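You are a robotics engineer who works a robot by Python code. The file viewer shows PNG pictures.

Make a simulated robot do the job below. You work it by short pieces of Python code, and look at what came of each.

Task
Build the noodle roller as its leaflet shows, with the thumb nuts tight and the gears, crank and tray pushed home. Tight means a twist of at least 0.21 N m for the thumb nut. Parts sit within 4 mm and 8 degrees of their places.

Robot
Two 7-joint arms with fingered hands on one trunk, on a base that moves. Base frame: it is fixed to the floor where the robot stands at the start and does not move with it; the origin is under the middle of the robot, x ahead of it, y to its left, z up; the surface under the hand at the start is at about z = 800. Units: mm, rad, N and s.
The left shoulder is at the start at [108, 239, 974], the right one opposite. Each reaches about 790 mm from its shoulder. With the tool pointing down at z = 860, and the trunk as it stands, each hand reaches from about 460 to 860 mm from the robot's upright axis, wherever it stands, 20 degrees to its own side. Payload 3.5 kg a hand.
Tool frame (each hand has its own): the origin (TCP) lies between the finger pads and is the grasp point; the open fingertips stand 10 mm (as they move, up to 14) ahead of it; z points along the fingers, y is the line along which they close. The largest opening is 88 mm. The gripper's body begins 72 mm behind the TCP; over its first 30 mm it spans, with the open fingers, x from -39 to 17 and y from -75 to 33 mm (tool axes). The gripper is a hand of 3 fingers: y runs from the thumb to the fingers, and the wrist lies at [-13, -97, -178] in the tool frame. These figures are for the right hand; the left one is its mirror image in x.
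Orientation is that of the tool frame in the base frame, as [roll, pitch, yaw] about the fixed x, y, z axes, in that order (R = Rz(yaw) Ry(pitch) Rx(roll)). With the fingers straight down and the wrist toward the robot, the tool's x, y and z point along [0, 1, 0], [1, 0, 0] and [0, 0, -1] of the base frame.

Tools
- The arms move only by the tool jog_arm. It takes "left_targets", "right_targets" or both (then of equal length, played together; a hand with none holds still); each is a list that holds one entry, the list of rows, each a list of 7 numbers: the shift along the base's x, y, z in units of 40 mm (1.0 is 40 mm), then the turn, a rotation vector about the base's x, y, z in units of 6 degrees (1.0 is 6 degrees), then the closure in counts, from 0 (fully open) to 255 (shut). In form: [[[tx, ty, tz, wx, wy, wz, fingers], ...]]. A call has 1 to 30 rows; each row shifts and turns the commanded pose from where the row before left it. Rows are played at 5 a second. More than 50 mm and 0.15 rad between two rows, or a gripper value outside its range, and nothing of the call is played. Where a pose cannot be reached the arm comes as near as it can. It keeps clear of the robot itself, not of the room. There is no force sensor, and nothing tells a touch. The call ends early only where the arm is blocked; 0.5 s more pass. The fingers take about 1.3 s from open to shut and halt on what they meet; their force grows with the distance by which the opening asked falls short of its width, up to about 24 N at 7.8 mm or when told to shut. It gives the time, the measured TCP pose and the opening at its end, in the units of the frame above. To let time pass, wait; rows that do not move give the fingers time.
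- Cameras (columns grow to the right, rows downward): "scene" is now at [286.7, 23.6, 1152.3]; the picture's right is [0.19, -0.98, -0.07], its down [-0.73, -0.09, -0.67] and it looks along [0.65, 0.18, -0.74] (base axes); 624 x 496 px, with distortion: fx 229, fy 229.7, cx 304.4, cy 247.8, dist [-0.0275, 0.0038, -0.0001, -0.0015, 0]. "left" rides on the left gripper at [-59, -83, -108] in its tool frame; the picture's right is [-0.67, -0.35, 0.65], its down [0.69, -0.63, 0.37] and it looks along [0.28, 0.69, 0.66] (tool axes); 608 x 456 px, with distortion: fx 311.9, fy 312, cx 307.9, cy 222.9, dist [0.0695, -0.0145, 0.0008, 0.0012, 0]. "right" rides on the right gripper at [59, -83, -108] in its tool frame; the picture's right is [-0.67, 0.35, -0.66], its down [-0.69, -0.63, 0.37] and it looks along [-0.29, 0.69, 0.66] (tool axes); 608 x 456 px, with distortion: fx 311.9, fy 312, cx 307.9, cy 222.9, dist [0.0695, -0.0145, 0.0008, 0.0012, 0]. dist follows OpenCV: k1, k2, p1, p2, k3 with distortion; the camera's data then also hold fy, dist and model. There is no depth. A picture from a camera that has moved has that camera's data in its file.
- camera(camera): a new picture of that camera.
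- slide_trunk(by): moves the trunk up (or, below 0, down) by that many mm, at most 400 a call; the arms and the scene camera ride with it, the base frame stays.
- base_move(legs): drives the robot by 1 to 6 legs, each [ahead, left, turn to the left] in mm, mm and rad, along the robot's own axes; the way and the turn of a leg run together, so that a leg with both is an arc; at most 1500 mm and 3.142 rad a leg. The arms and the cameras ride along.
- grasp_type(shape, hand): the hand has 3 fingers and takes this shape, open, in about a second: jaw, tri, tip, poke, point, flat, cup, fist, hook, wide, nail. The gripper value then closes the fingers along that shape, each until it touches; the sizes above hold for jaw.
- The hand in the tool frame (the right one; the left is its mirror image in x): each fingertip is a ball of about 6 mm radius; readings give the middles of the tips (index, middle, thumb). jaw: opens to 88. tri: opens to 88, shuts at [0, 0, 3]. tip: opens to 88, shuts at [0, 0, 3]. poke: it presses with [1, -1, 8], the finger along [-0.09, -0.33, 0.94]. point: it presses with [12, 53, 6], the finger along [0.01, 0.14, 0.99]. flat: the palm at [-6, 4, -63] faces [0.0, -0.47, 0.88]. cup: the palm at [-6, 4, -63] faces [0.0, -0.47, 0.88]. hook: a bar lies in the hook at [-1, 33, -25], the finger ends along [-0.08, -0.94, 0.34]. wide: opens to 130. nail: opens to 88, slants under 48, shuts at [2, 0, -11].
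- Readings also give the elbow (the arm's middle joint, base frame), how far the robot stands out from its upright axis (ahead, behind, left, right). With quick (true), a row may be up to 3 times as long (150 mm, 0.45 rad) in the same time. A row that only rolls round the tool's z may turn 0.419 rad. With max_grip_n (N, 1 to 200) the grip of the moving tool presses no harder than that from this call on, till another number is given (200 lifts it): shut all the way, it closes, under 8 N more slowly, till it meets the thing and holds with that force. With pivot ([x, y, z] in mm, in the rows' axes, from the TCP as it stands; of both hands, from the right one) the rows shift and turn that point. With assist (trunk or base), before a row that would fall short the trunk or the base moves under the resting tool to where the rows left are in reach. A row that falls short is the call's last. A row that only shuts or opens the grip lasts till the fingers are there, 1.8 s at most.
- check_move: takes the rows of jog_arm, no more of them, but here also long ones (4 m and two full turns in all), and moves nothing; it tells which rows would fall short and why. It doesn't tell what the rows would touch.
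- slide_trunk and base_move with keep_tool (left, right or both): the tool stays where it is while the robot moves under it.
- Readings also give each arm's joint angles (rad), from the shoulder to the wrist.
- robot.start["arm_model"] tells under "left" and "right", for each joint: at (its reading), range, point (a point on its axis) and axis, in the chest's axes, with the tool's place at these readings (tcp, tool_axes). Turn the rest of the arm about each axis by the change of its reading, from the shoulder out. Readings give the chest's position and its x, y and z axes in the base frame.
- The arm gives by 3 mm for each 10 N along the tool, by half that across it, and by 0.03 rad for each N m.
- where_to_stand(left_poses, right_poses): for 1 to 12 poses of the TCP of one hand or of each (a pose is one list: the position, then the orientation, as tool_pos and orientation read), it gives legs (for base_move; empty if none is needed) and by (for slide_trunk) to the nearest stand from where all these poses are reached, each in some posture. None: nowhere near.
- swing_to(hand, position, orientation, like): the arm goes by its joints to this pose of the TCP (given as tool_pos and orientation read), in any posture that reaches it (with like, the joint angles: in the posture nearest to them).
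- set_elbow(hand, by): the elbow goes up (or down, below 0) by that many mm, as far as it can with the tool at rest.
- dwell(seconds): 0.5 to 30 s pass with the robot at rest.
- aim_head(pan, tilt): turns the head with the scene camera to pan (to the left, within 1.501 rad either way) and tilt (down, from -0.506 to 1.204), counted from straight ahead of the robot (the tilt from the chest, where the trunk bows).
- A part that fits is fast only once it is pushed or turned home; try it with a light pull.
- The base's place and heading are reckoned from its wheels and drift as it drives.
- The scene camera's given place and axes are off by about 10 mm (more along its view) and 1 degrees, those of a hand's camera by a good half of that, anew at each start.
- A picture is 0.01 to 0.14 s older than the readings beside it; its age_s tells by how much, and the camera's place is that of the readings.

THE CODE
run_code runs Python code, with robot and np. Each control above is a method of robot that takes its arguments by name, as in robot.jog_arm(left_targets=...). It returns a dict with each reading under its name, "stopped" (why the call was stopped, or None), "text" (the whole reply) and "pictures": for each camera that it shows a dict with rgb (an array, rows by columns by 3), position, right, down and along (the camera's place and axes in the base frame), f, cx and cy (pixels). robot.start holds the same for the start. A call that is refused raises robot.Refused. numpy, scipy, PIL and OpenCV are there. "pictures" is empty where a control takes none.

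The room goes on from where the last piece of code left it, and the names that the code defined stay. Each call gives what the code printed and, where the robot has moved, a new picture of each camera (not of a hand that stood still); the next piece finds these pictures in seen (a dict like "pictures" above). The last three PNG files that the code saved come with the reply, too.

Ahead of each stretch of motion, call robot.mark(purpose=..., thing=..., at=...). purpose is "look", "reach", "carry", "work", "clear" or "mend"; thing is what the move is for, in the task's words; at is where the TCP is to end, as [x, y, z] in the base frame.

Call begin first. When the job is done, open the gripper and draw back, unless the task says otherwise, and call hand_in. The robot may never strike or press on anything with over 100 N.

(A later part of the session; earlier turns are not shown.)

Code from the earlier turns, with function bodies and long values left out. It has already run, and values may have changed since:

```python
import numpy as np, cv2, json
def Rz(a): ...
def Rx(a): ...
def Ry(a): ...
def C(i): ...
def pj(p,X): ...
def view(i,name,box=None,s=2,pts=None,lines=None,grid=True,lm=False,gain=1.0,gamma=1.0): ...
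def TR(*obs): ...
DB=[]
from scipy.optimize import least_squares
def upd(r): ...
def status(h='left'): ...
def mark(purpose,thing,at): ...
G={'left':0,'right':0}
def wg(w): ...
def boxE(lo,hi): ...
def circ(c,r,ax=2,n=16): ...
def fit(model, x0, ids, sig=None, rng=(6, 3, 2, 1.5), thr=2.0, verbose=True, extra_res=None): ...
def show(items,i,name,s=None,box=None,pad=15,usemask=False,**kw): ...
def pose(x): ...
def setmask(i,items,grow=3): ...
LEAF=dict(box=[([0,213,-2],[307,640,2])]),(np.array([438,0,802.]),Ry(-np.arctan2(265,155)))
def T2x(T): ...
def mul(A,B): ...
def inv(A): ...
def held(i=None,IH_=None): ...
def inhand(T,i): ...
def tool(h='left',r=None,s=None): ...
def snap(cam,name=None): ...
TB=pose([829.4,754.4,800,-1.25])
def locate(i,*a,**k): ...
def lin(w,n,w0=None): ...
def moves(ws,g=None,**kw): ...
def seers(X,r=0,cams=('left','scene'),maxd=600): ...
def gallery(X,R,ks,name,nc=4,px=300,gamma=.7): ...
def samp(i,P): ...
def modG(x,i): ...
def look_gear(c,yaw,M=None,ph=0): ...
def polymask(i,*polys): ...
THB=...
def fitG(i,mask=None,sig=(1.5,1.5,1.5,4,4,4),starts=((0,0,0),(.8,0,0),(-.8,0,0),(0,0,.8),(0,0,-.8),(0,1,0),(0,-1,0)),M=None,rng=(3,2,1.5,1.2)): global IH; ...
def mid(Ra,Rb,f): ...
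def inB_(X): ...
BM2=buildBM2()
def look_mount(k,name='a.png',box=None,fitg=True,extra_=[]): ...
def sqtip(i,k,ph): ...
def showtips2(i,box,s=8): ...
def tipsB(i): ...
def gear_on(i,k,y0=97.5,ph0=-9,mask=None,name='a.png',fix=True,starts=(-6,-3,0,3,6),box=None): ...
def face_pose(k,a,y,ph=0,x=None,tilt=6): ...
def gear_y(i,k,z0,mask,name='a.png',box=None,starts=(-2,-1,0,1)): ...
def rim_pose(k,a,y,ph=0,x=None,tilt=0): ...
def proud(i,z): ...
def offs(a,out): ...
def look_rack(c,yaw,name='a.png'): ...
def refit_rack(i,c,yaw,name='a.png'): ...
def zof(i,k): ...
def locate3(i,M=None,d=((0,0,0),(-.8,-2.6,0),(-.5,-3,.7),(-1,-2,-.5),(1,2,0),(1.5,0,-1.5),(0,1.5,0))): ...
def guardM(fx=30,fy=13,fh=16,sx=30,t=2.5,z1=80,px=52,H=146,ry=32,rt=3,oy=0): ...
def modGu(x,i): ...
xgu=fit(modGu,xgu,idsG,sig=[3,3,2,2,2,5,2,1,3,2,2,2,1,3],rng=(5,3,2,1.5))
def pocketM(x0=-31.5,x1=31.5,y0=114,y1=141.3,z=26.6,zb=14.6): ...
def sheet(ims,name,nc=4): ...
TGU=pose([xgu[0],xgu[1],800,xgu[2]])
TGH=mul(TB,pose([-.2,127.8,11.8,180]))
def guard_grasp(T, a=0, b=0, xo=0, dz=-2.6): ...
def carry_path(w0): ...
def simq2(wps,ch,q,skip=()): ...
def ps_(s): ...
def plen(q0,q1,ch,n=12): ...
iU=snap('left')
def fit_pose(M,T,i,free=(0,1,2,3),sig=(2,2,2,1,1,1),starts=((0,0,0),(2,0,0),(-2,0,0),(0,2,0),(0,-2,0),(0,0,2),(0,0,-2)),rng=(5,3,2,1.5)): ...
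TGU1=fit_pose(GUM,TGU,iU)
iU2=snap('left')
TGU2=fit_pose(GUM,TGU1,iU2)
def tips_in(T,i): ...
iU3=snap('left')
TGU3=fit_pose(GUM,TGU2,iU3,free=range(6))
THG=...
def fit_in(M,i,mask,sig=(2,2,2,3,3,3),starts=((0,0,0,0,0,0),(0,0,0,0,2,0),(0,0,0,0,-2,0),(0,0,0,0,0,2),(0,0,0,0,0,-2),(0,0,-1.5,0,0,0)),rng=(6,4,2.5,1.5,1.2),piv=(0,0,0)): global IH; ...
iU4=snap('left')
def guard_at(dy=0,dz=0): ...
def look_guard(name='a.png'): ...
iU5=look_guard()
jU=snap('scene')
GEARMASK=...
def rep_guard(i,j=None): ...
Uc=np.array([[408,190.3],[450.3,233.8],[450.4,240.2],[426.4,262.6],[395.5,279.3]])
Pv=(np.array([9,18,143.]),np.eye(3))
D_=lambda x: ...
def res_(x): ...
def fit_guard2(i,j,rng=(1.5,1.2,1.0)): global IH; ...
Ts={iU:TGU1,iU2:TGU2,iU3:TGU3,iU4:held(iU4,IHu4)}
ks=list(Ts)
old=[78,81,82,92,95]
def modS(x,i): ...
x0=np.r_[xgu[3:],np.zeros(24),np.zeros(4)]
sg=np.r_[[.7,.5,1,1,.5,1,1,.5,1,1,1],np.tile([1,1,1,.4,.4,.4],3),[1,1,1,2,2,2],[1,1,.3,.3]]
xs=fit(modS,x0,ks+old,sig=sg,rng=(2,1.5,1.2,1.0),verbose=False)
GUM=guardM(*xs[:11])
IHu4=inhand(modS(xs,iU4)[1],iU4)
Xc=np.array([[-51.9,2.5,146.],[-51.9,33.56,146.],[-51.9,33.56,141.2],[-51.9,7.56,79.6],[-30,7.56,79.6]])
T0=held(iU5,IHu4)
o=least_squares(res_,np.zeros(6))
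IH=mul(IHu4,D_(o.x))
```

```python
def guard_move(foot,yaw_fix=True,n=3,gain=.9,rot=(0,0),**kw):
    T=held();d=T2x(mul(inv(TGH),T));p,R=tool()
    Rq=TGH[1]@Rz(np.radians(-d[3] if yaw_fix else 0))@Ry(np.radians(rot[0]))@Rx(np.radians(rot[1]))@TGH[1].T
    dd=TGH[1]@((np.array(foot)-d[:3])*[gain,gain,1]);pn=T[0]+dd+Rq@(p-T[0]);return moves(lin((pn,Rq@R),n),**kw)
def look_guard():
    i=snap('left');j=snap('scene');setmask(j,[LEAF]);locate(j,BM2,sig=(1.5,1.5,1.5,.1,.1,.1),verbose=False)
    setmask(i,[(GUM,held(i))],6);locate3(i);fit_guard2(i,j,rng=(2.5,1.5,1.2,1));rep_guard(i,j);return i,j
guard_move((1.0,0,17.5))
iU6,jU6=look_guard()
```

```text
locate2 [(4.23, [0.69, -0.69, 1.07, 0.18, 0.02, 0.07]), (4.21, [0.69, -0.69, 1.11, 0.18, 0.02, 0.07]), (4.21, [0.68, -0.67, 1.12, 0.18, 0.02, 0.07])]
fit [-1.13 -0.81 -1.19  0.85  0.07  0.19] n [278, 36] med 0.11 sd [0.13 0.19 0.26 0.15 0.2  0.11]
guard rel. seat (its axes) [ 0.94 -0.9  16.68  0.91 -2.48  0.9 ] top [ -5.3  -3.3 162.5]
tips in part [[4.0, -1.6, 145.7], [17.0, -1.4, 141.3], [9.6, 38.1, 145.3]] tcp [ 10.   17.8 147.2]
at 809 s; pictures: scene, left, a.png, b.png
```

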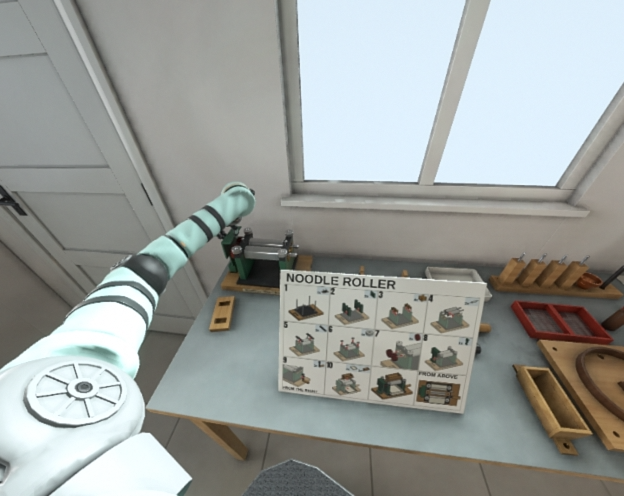

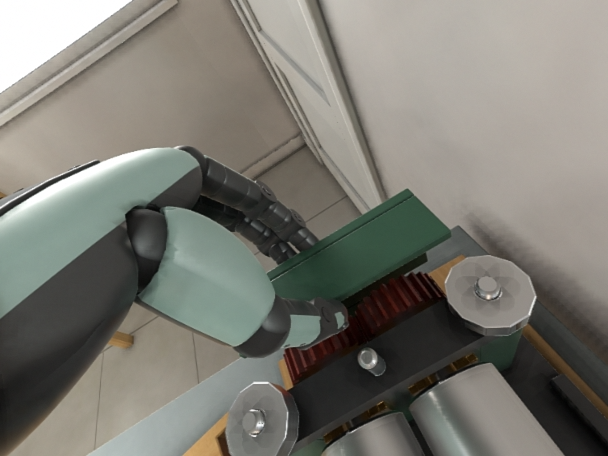

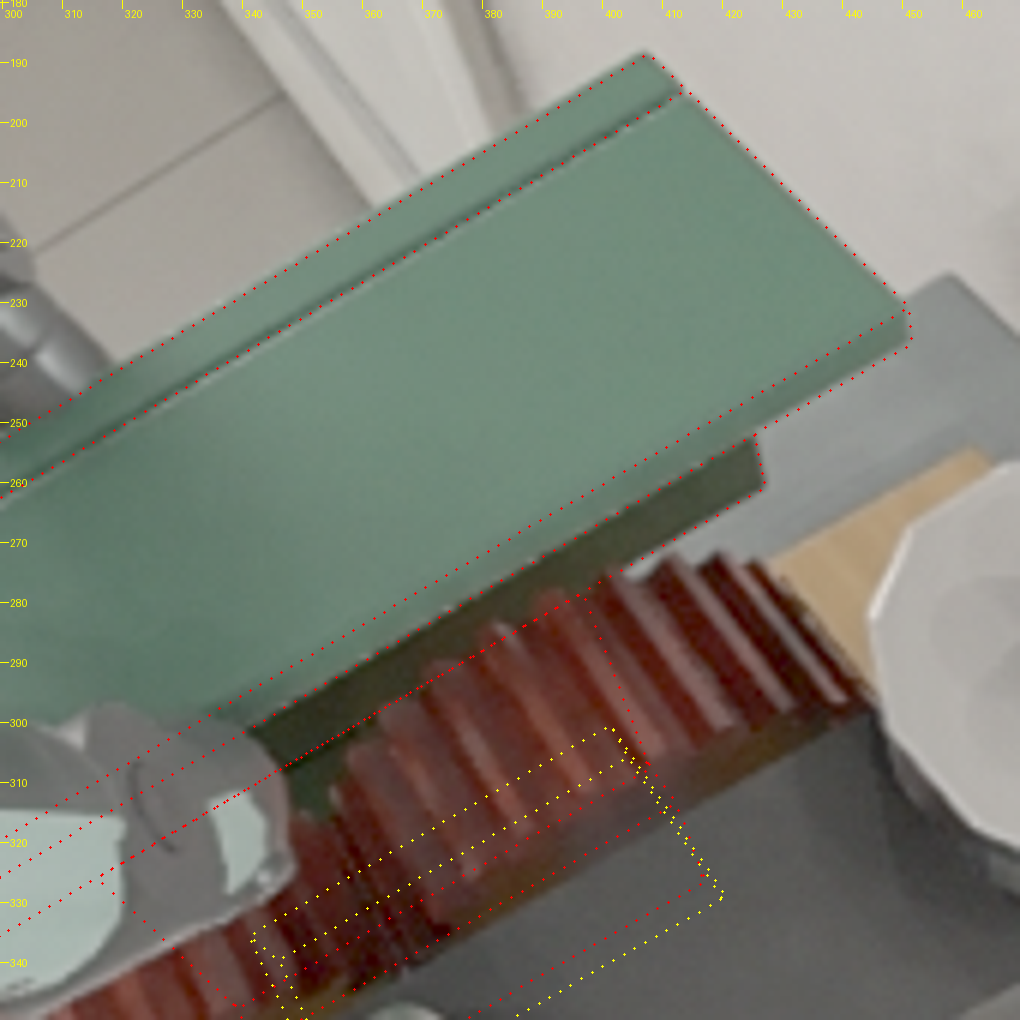

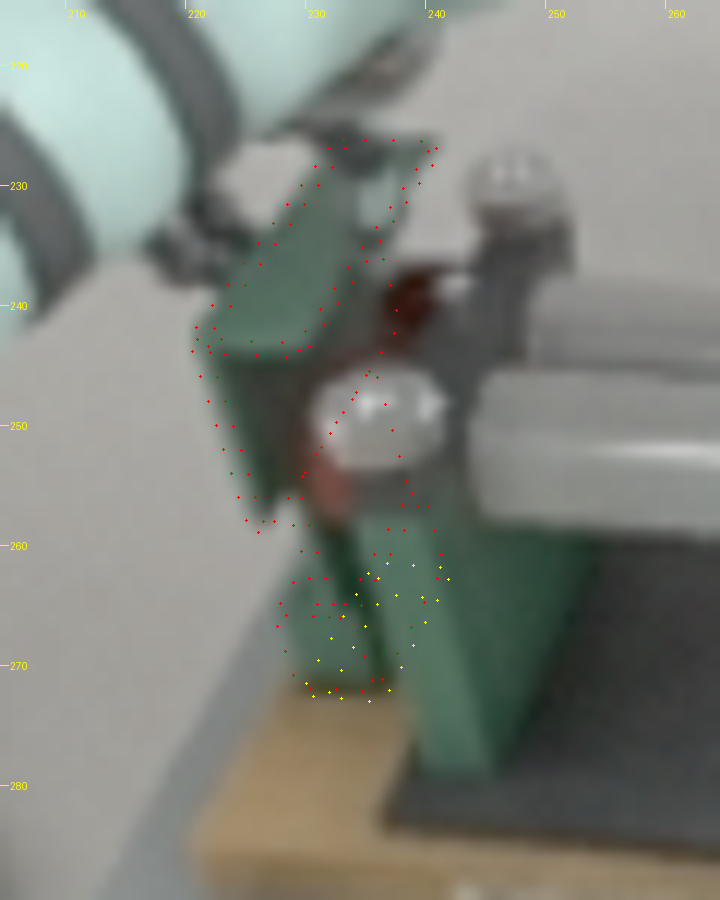

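```python
guard_move((0.1,-0.1,10.7),n=3,gain=.8)
iU7,jU7=look_guard()
```

```text
locate2 [(4.23, [0.3, -1.07, 1.81, 0.18, 0.01, 0.04]), (4.23, [0.28, -1.04, 1.85, 0.19, 0.02, 0.04]), (4.22, [0.27, -1.07, 1.86, 0.17, 0.02, 0.04])]
fit [-0.09 -0.22 -0.33 -0.09 -0.13 -0.07] n [253, 31] med 0.09 sd [0.13 0.19 0.27 0.14 0.2  0.15]
guard rel. seat (its axes) [ 0.87 -0.95  9.71  0.28 -2.72  1.08] top [ -6.1  -3.7 155.5]
tips in part [[4.1, -1.4, 146.0], [17.1, -1.1, 141.6], [9.6, 38.3, 145.6]] tcp [ 10.1  18.  147.5]
at 810 s; pictures: scene, left, a.png, b.png
```

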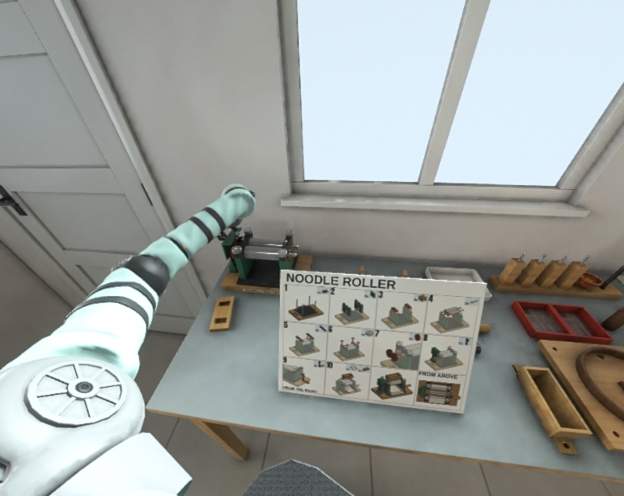

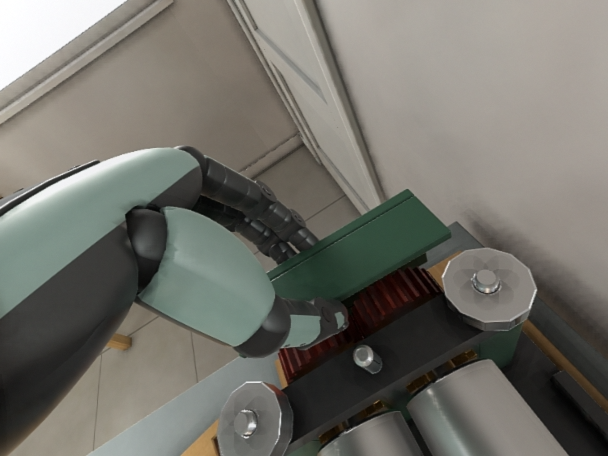

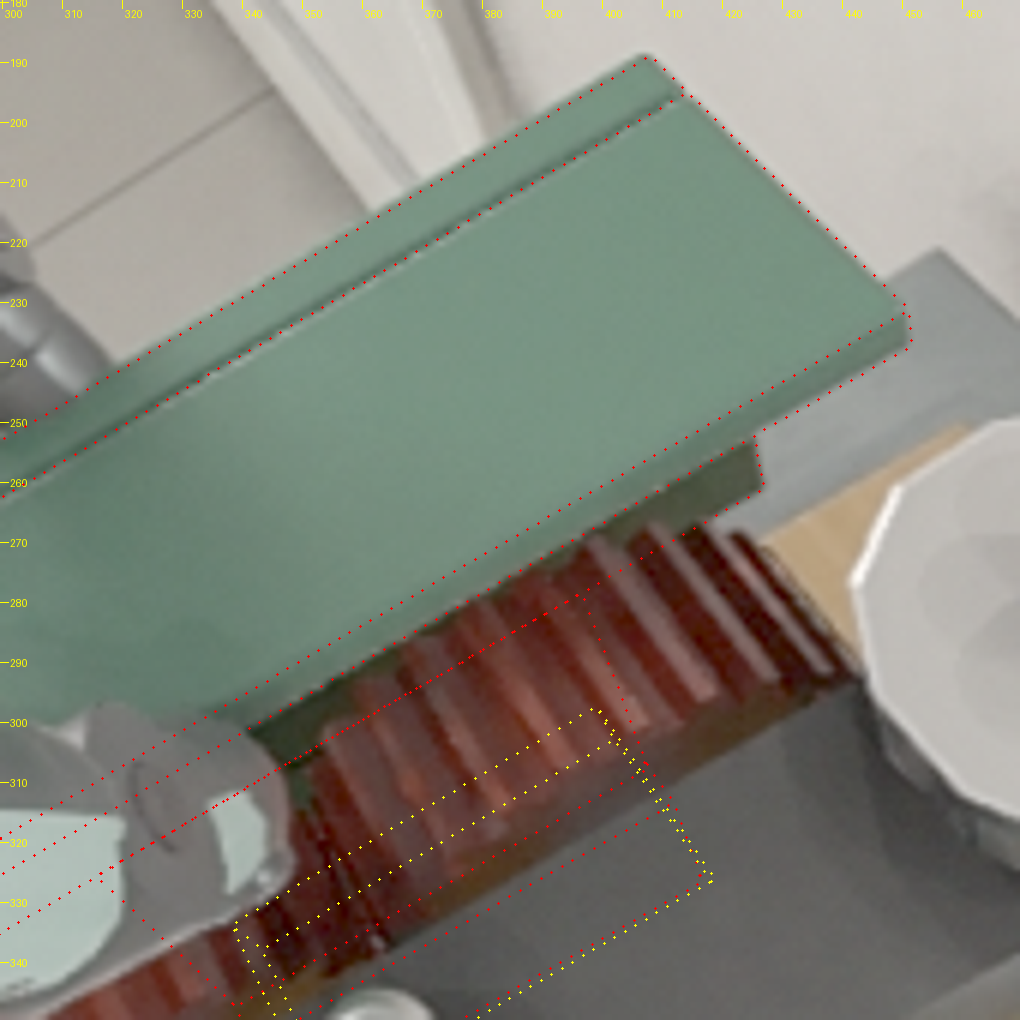

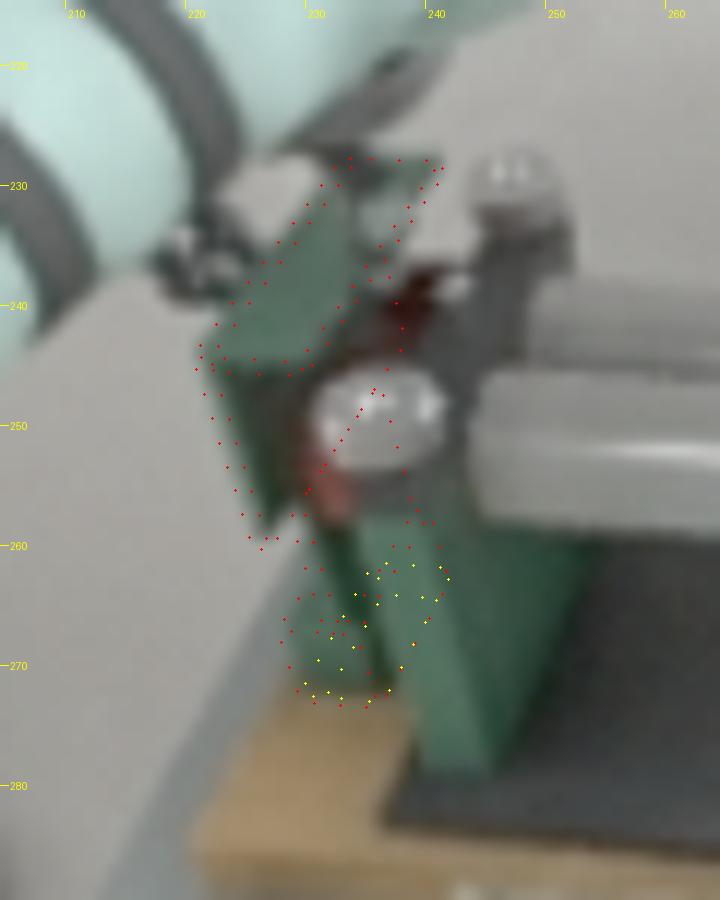

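```python
guard_move((0.3,-0.6,-0.3),n=4,gain=.8,rot=(2.5,-.9))
iU8,jU8=look_guard()
```

```text
locate2 [(3.88, [0.03, -1.39, 1.55, 0.17, 0.11, 0.28]), (3.88, [0.05, -1.37, 1.59, 0.17, 0.11, 0.28]), (3.88, [-0.08, -1.39, 1.44, 0.16, 0.11, 0.28])]
fit [-0.14 -0.1  -0.18  0.29  0.68 -0.49] n [244, 37] med 0.09 sd [0.17 0.26 0.38 0.24 0.35 0.35]
guard rel. seat (its axes) [ 0.39 -1.1  -1.71  0.09  0.16 -0.06] top [  0.8  -0.9 144.3]
tips in part [[4.1, -1.3, 146.0], [17.2, -1.1, 141.7], [9.8, 38.4, 146.0]] tcp [ 10.1  18.  147.7]
at 811 s; pictures: scene, left, a.png, b.png
```

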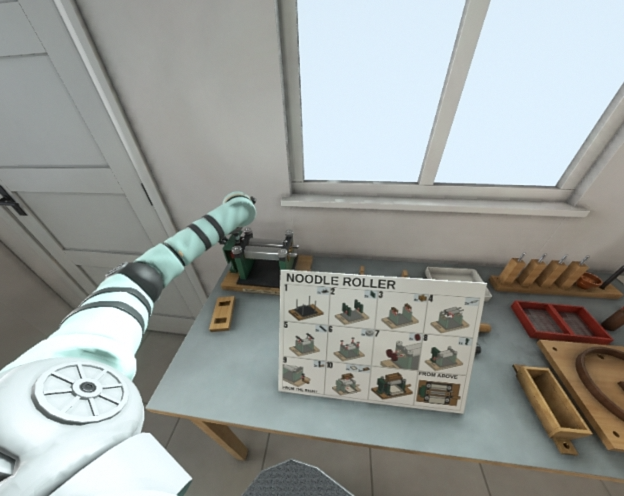

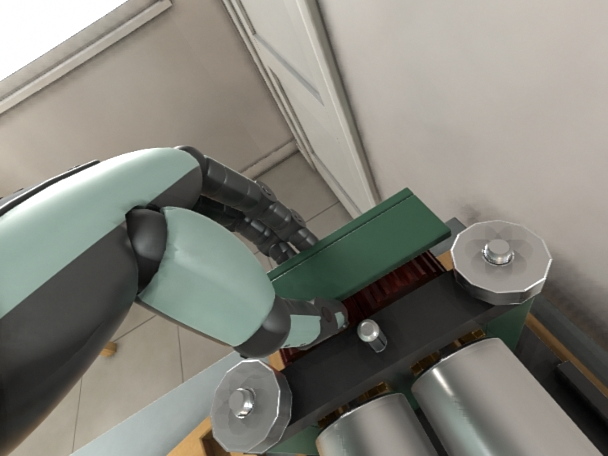

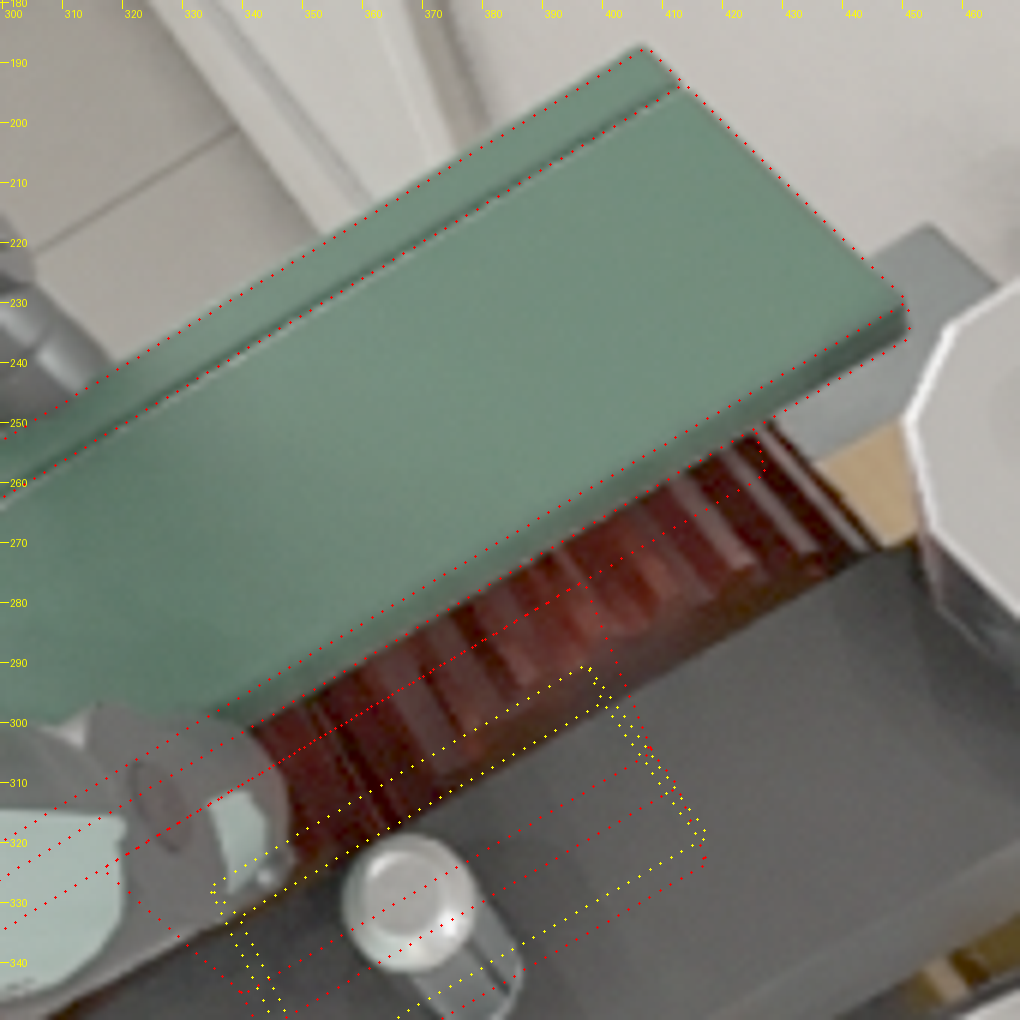

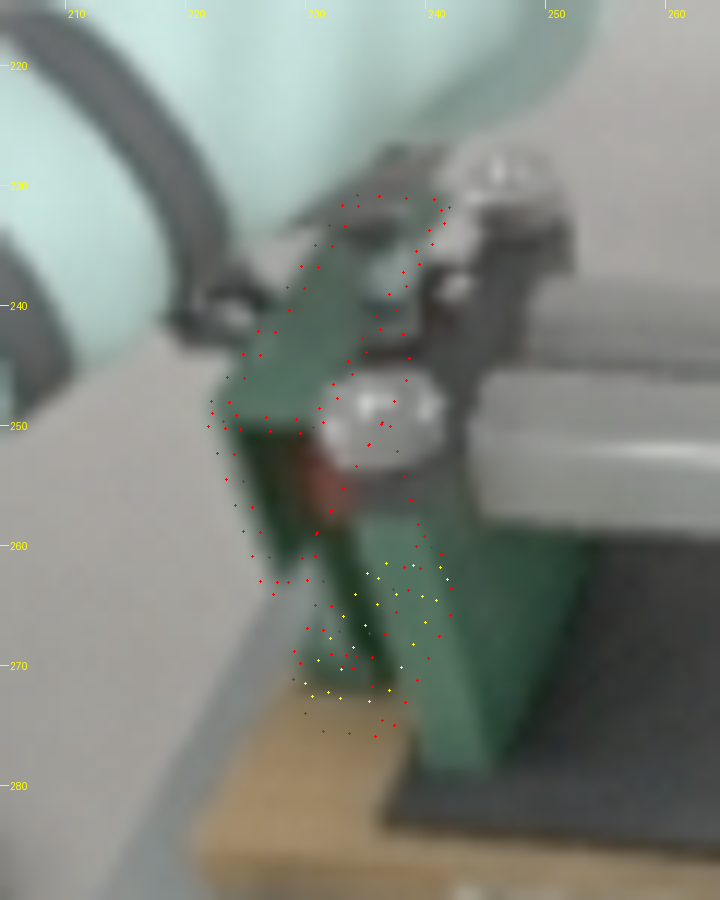

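```python
p,R=tool();mark('clear','gear guard',p+[-8,0,45])
r=upd(robot.jog_arm(left_targets=[[[0,0,0,0,0,0,wg(39)]]],max_grip_n=10));G['left']=wg(39)
Tg=held();moves(lin((p+[-8,0,45],R),3));status()
iU9=snap('left');setmask(iU9,[(GUM,Tg)],6);locate3(iU9);polymask(iU9,THB)
TGF_=fit_pose(GUM,TGH,iU9,free=range(6),sig=(1,1,1,1,.5,.5));print(T2x(mul(inv(TGH),TGF_)))
show([(GUM,TGF_),(BM2,TB)],iU9,'a.png',s=3,gamma=.6,box=[230,150,560,456])
XC=np.array([640,130,815.]);s_=seers(XC,20,maxd=700);print([(float(a[0]),a[1]) for a in s_][:30])
gallery(XC,85,[a[1] for a in s_[:12]],'b.png',4,450)
```

```text
left tcp [ 815.57  865.66 1002.9 ] ang [ 88.95 -19.88   1.64] w 36.5 q [0.682, 1.115, -0.305, 1.323, 1.232, -2.199, 2.822] elb [ 481.  897. 1126.] rob [104.97 527.9  -23.95] tr [-289.0, 165.0] t 813.2  
locate2 [(3.95, [0.31, -0.53, 2.1, 0.11, 0.02, 0.11]), (3.95, [0.31, -0.53, 2.08, 0.11, 0.02, 0.12]), (3.94, [0.33, -0.55, 2.02, 0.12, 0.02, 0.11])]
fit [-0.03  2.15 -1.56 -0.23 -0.24  0.54] [4.85, 4.8, 4.78, 4.68, 4.6, 4.6, 3.37]
[-0.03  2.15 -1.56 -0.23 -0.24  0.54]
[(0.47, 107), (0.48, 108), (0.58, 106), (1.03, 289), (1.03, 290), (1.11, 288), (1.22, 245), (1.22, 246), (1.32, 244), (1.44, 44), (1.45, 205), (1.45, 206), (1.52, 204), (1.6, 1), (1.64, 105), (1.69, 51), (2.21, 111), (2.21, 112), (2.24, 0), (2.25, 3), (2.86, 45), (2.86, 47), (2.86, 49), (2.98, 65), (2.98, 67), (2.98, 71), (2.98, 76), (3.0, 84), (3.02, 96), (3.02, 102)]
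at 813 s; pictures: scene, left, a.png, b.png
```

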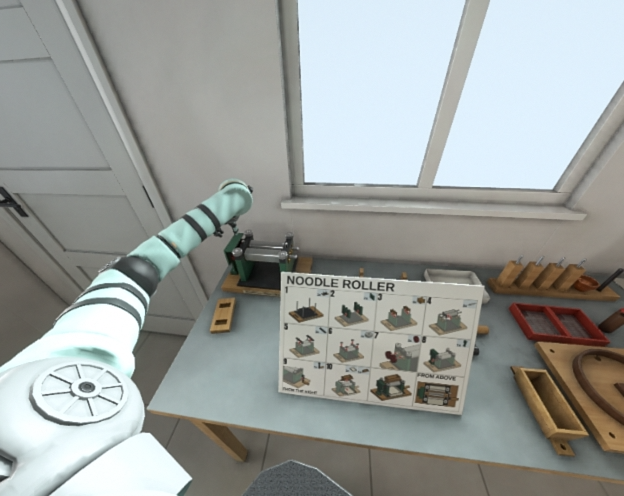

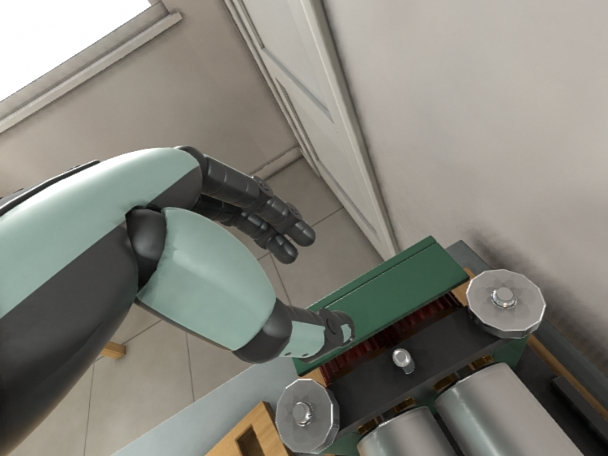

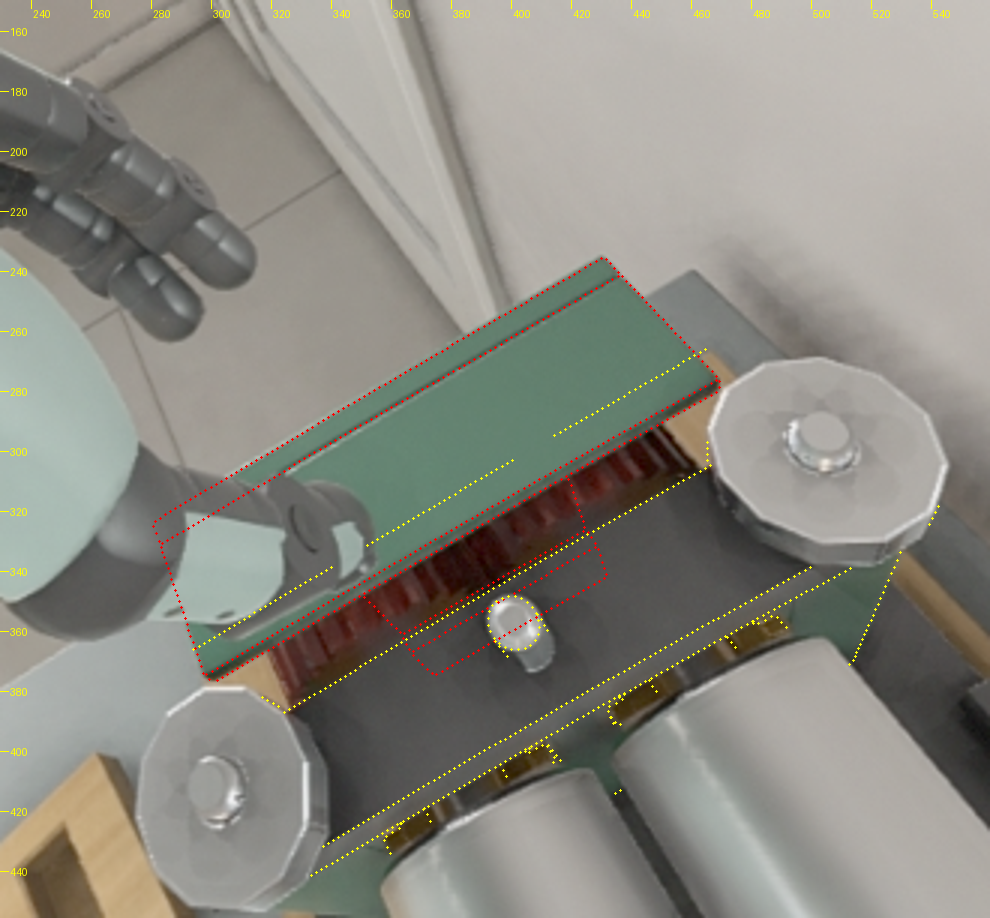

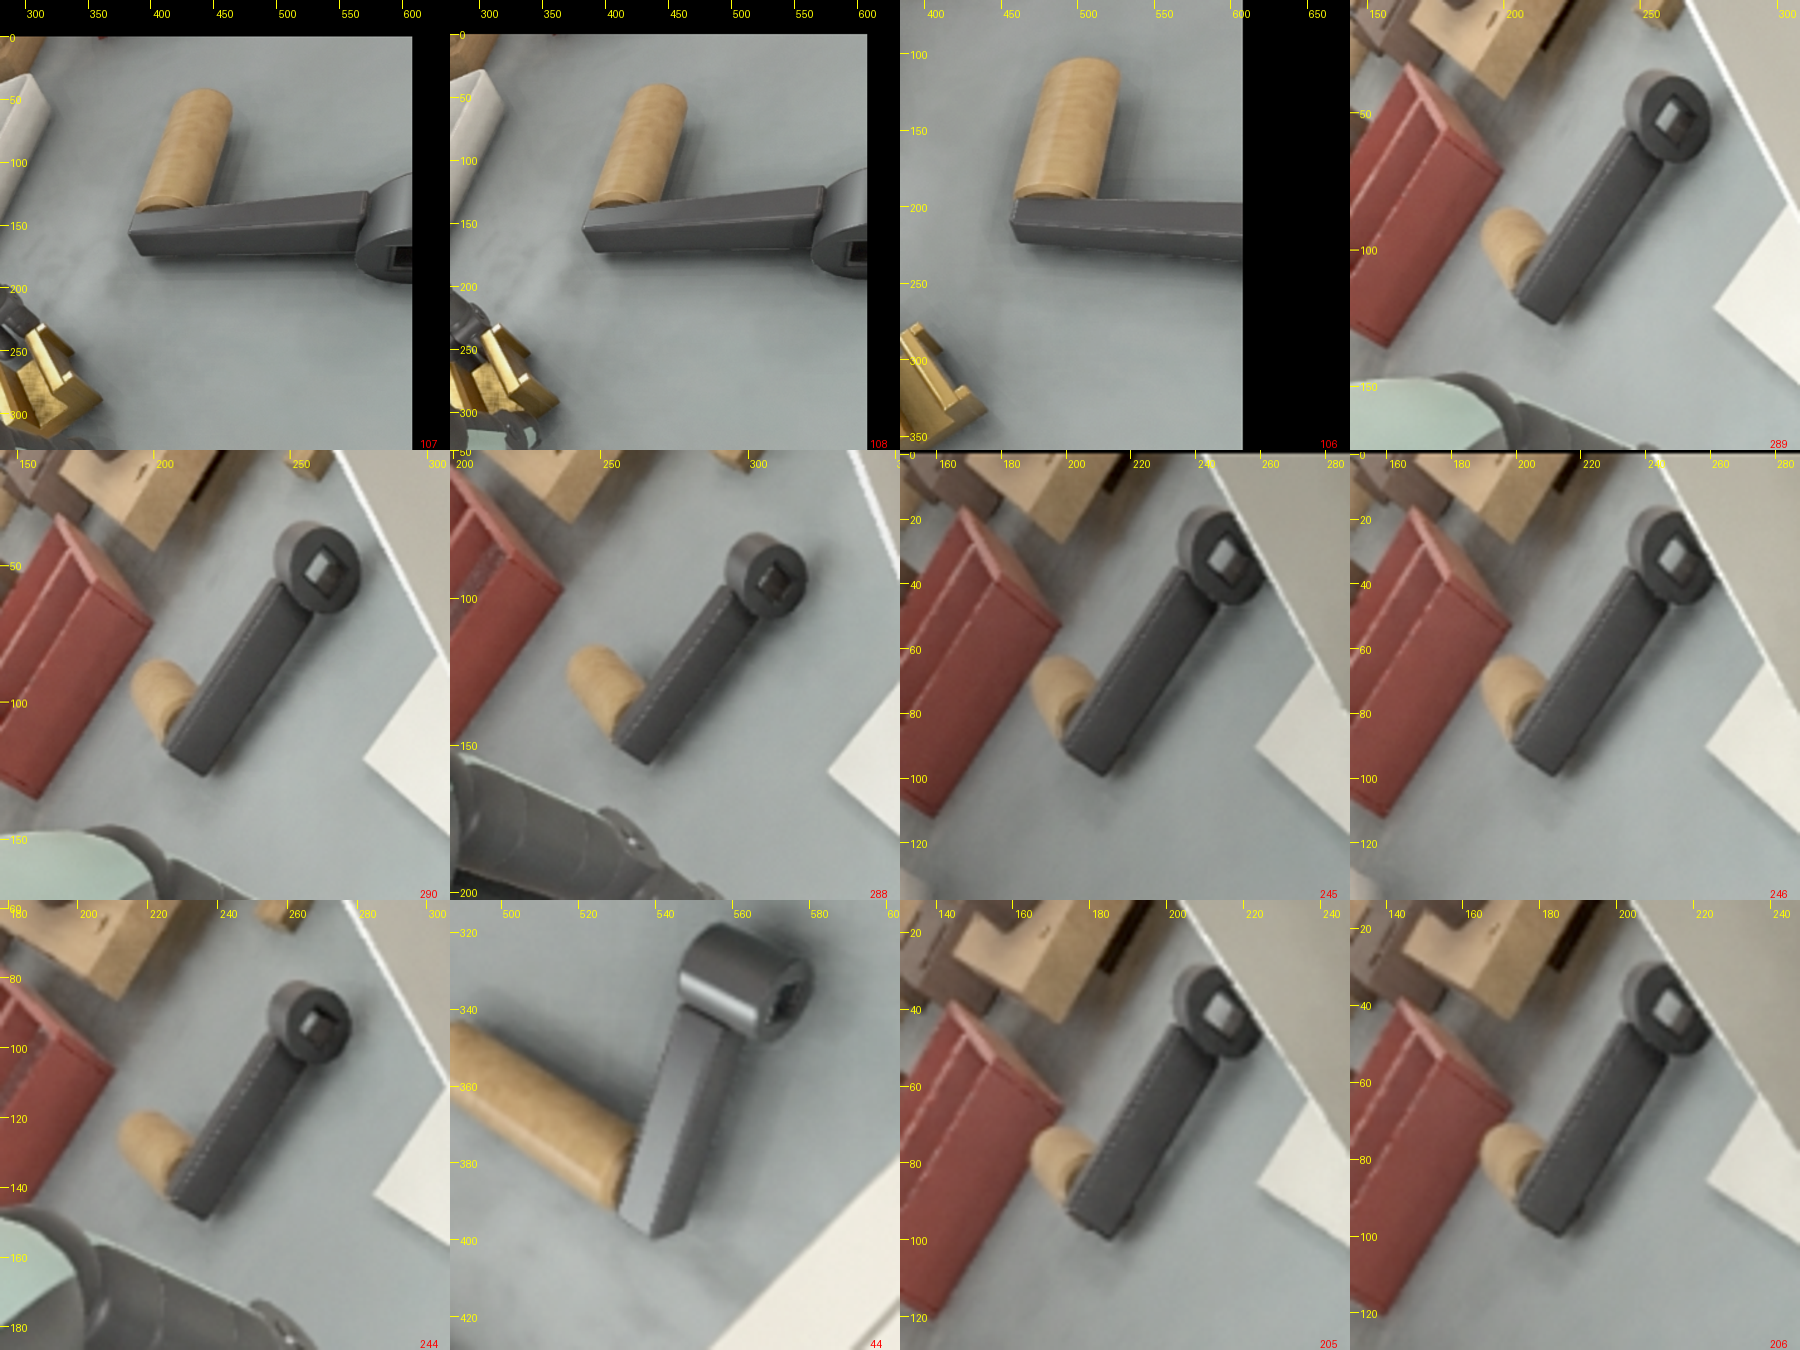

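```python
sheet([view(k,None,b,s,gamma=.7) for k,b,s in ((107,[370,30,608,210],4),(289,[180,20,290,140],6),(44,[470,305,600,410],6),(105,None,1.4))],'a.png',2)
print(seers(XC,5,maxd=700)[:20])
import dis;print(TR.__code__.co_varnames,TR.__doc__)
```

```text
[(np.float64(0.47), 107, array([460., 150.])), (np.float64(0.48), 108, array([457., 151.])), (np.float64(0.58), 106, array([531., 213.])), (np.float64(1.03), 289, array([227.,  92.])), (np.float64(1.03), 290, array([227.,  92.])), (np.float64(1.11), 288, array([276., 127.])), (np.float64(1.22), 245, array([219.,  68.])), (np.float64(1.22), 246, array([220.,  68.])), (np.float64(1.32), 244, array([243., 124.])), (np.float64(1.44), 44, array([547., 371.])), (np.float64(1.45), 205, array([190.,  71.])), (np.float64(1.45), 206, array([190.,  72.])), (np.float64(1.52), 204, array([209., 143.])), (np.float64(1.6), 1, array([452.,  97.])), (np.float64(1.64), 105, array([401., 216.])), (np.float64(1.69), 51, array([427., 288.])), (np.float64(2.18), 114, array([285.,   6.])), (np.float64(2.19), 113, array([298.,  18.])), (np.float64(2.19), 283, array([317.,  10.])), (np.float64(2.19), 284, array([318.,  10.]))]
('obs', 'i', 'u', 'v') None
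at 813 s; pictures: a.png
```

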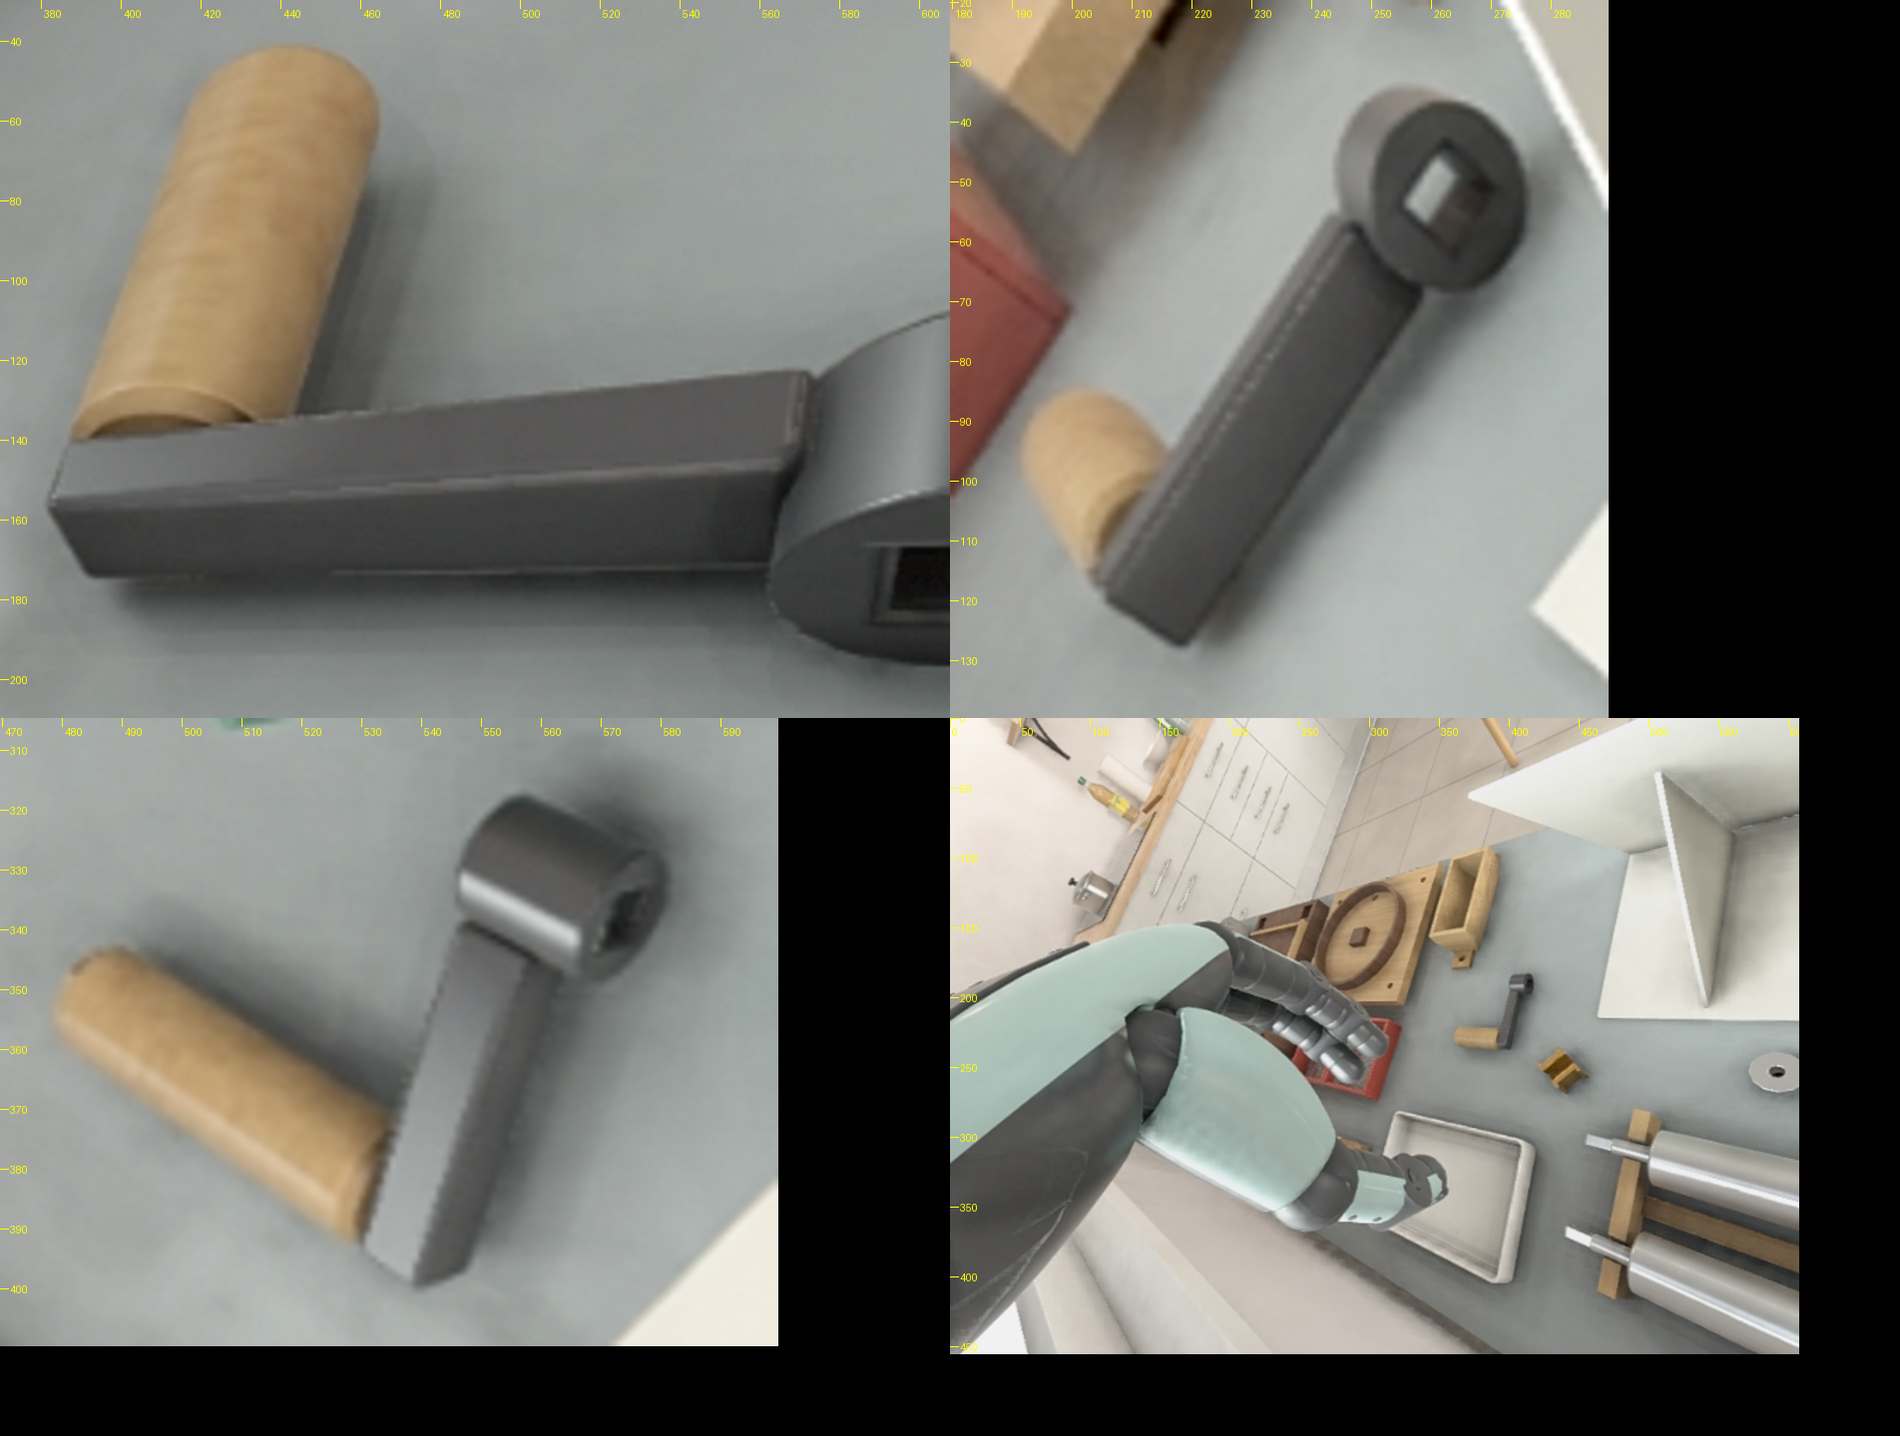

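```python
print('hole',TR((289,263.3,52.3),(44,573.5,338.5)))
print('arm tip top inner',TR((107,382,157),(289,205.5,119),(44,539,399.5)))
print('arm tip top outer',TR((107,388,140),(44,530,393)))
print('arm tip bottom inner',TR((107,392,174),(289,219,127.5),(44,547.5,396)))
print('arm root top inner',TR((107,568,147),(289,246,57),(44,558,345)))
print('handle end',TR((107,441,60),(289,201,96),(44,485,349)))
```

```text
hole (array([594.71, 140.84, 811.69]), [array([-0.5,  0.2]), array([ 0.4, -0.3])])
arm tip top inner (array([671.71, 132.71, 818.27]), [array([ 1.1, -1.6]), array([-0.2,  0.5]), array([0.8, 0.4])])
arm tip top outer (array([672.38, 122.86, 817.28]), [array([0.4, 0.1]), array([-0.1,  0.1])])
arm tip bottom inner (array([671.2 , 132.95, 804.23]), [array([ 1.9, -0.8]), array([-0.3,  0.4]), array([0.4, 0.7])])
arm root top inner (array([606.46, 134.02, 818.49]), [array([ 1.7, -2.3]), array([0.4, 0.4]), array([0.4, 0.5])])
handle end (array([661.92,  65.79, 811.78]), [array([ 1. , -2.7]), array([1.8, 0.1]), array([-0.2,  1.4])])
at 813 s; pictures: none, as the robot has not moved
```

```python
def crankM(rh=13,lh=22,ax0=11.5,ax1=77,az=7,ay0=-6,ay1=-16,hx=68,hr=10,hy0=-18,hy1=-74,a=9.05,c=1.):
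    # origin: middle of the hub's inner face; y toward the roller; x along the arm
    E=list(boxE([ax0,ay1,-az],[ax1,ay0,az]))+list(circ([0,0,0],rh,1,20))+list(circ([0,-lh,0],rh,1,20))+list(circ([hx,hy1,0],hr,1,16))+list(circ([hx,hy0,0],hr,1,16))
    for y,h in((0,a/2+c),(-lh,a/2+c)):
        cs=[(h,h),(-h,h),(-h,-h),(h,-h)]
        for n in range(4): E.append(np.array([[cs[n][0],y,cs[n][1]],[cs[(n+1)%4][0],y,cs[(n+1)%4][1]]]))
    return dict(E=E,box=[([ax0+.05,ay1+.05,-az+.05],[ax1-.05,ay0-.05,az-.05])],cyl=[([0,-lh+.05,0],[0,-.05,0],rh),([hx,hy1+.05,0],[hx,hy0-.05,0],hr)])
def modC(x,i): return crankM(*x[6:]),pose(x[:6])
xc=np.r_[594.7,140.8,812,-1.2,.7,0,13,22,11.5,77,7,-6.5,-16.5,68,10,-18,-74]
idsC=[107,106,289,288,244,44,105,1]
for k in idsC: DB[k].pop('mask',None)
xc=fit(modC,xc,idsC,sig=[2,2,1,2,2,2,1,2,2,2,1,2,2,2,1,2,3],rng=(5,3,2,1.5))
sheet([show([modC(xc,0)],k,None,s=s,gamma=.7) for k,s in ((107,3.5),(289,6),(44,6),(106,3.5),(105,8),(288,6))],'a.png',3)
```

```text
fit [595.13 141.52 811.48  -0.47   0.11  -0.62  12.3   18.79  11.55  77.39   7.26  -7.56 -18.14  67.1   11.2  -18.22 -74.29] n [236, 226, 146, 128, 120, 153, 113, 120] med 0.34 sd [0.07 0.13 0.13 0.14 0.18 0.24 0.07 0.2  0.1  0.17 0.07 0.11 0.14 0.14 0.04 0.19 0.32]
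at 813 s; pictures: a.png
```

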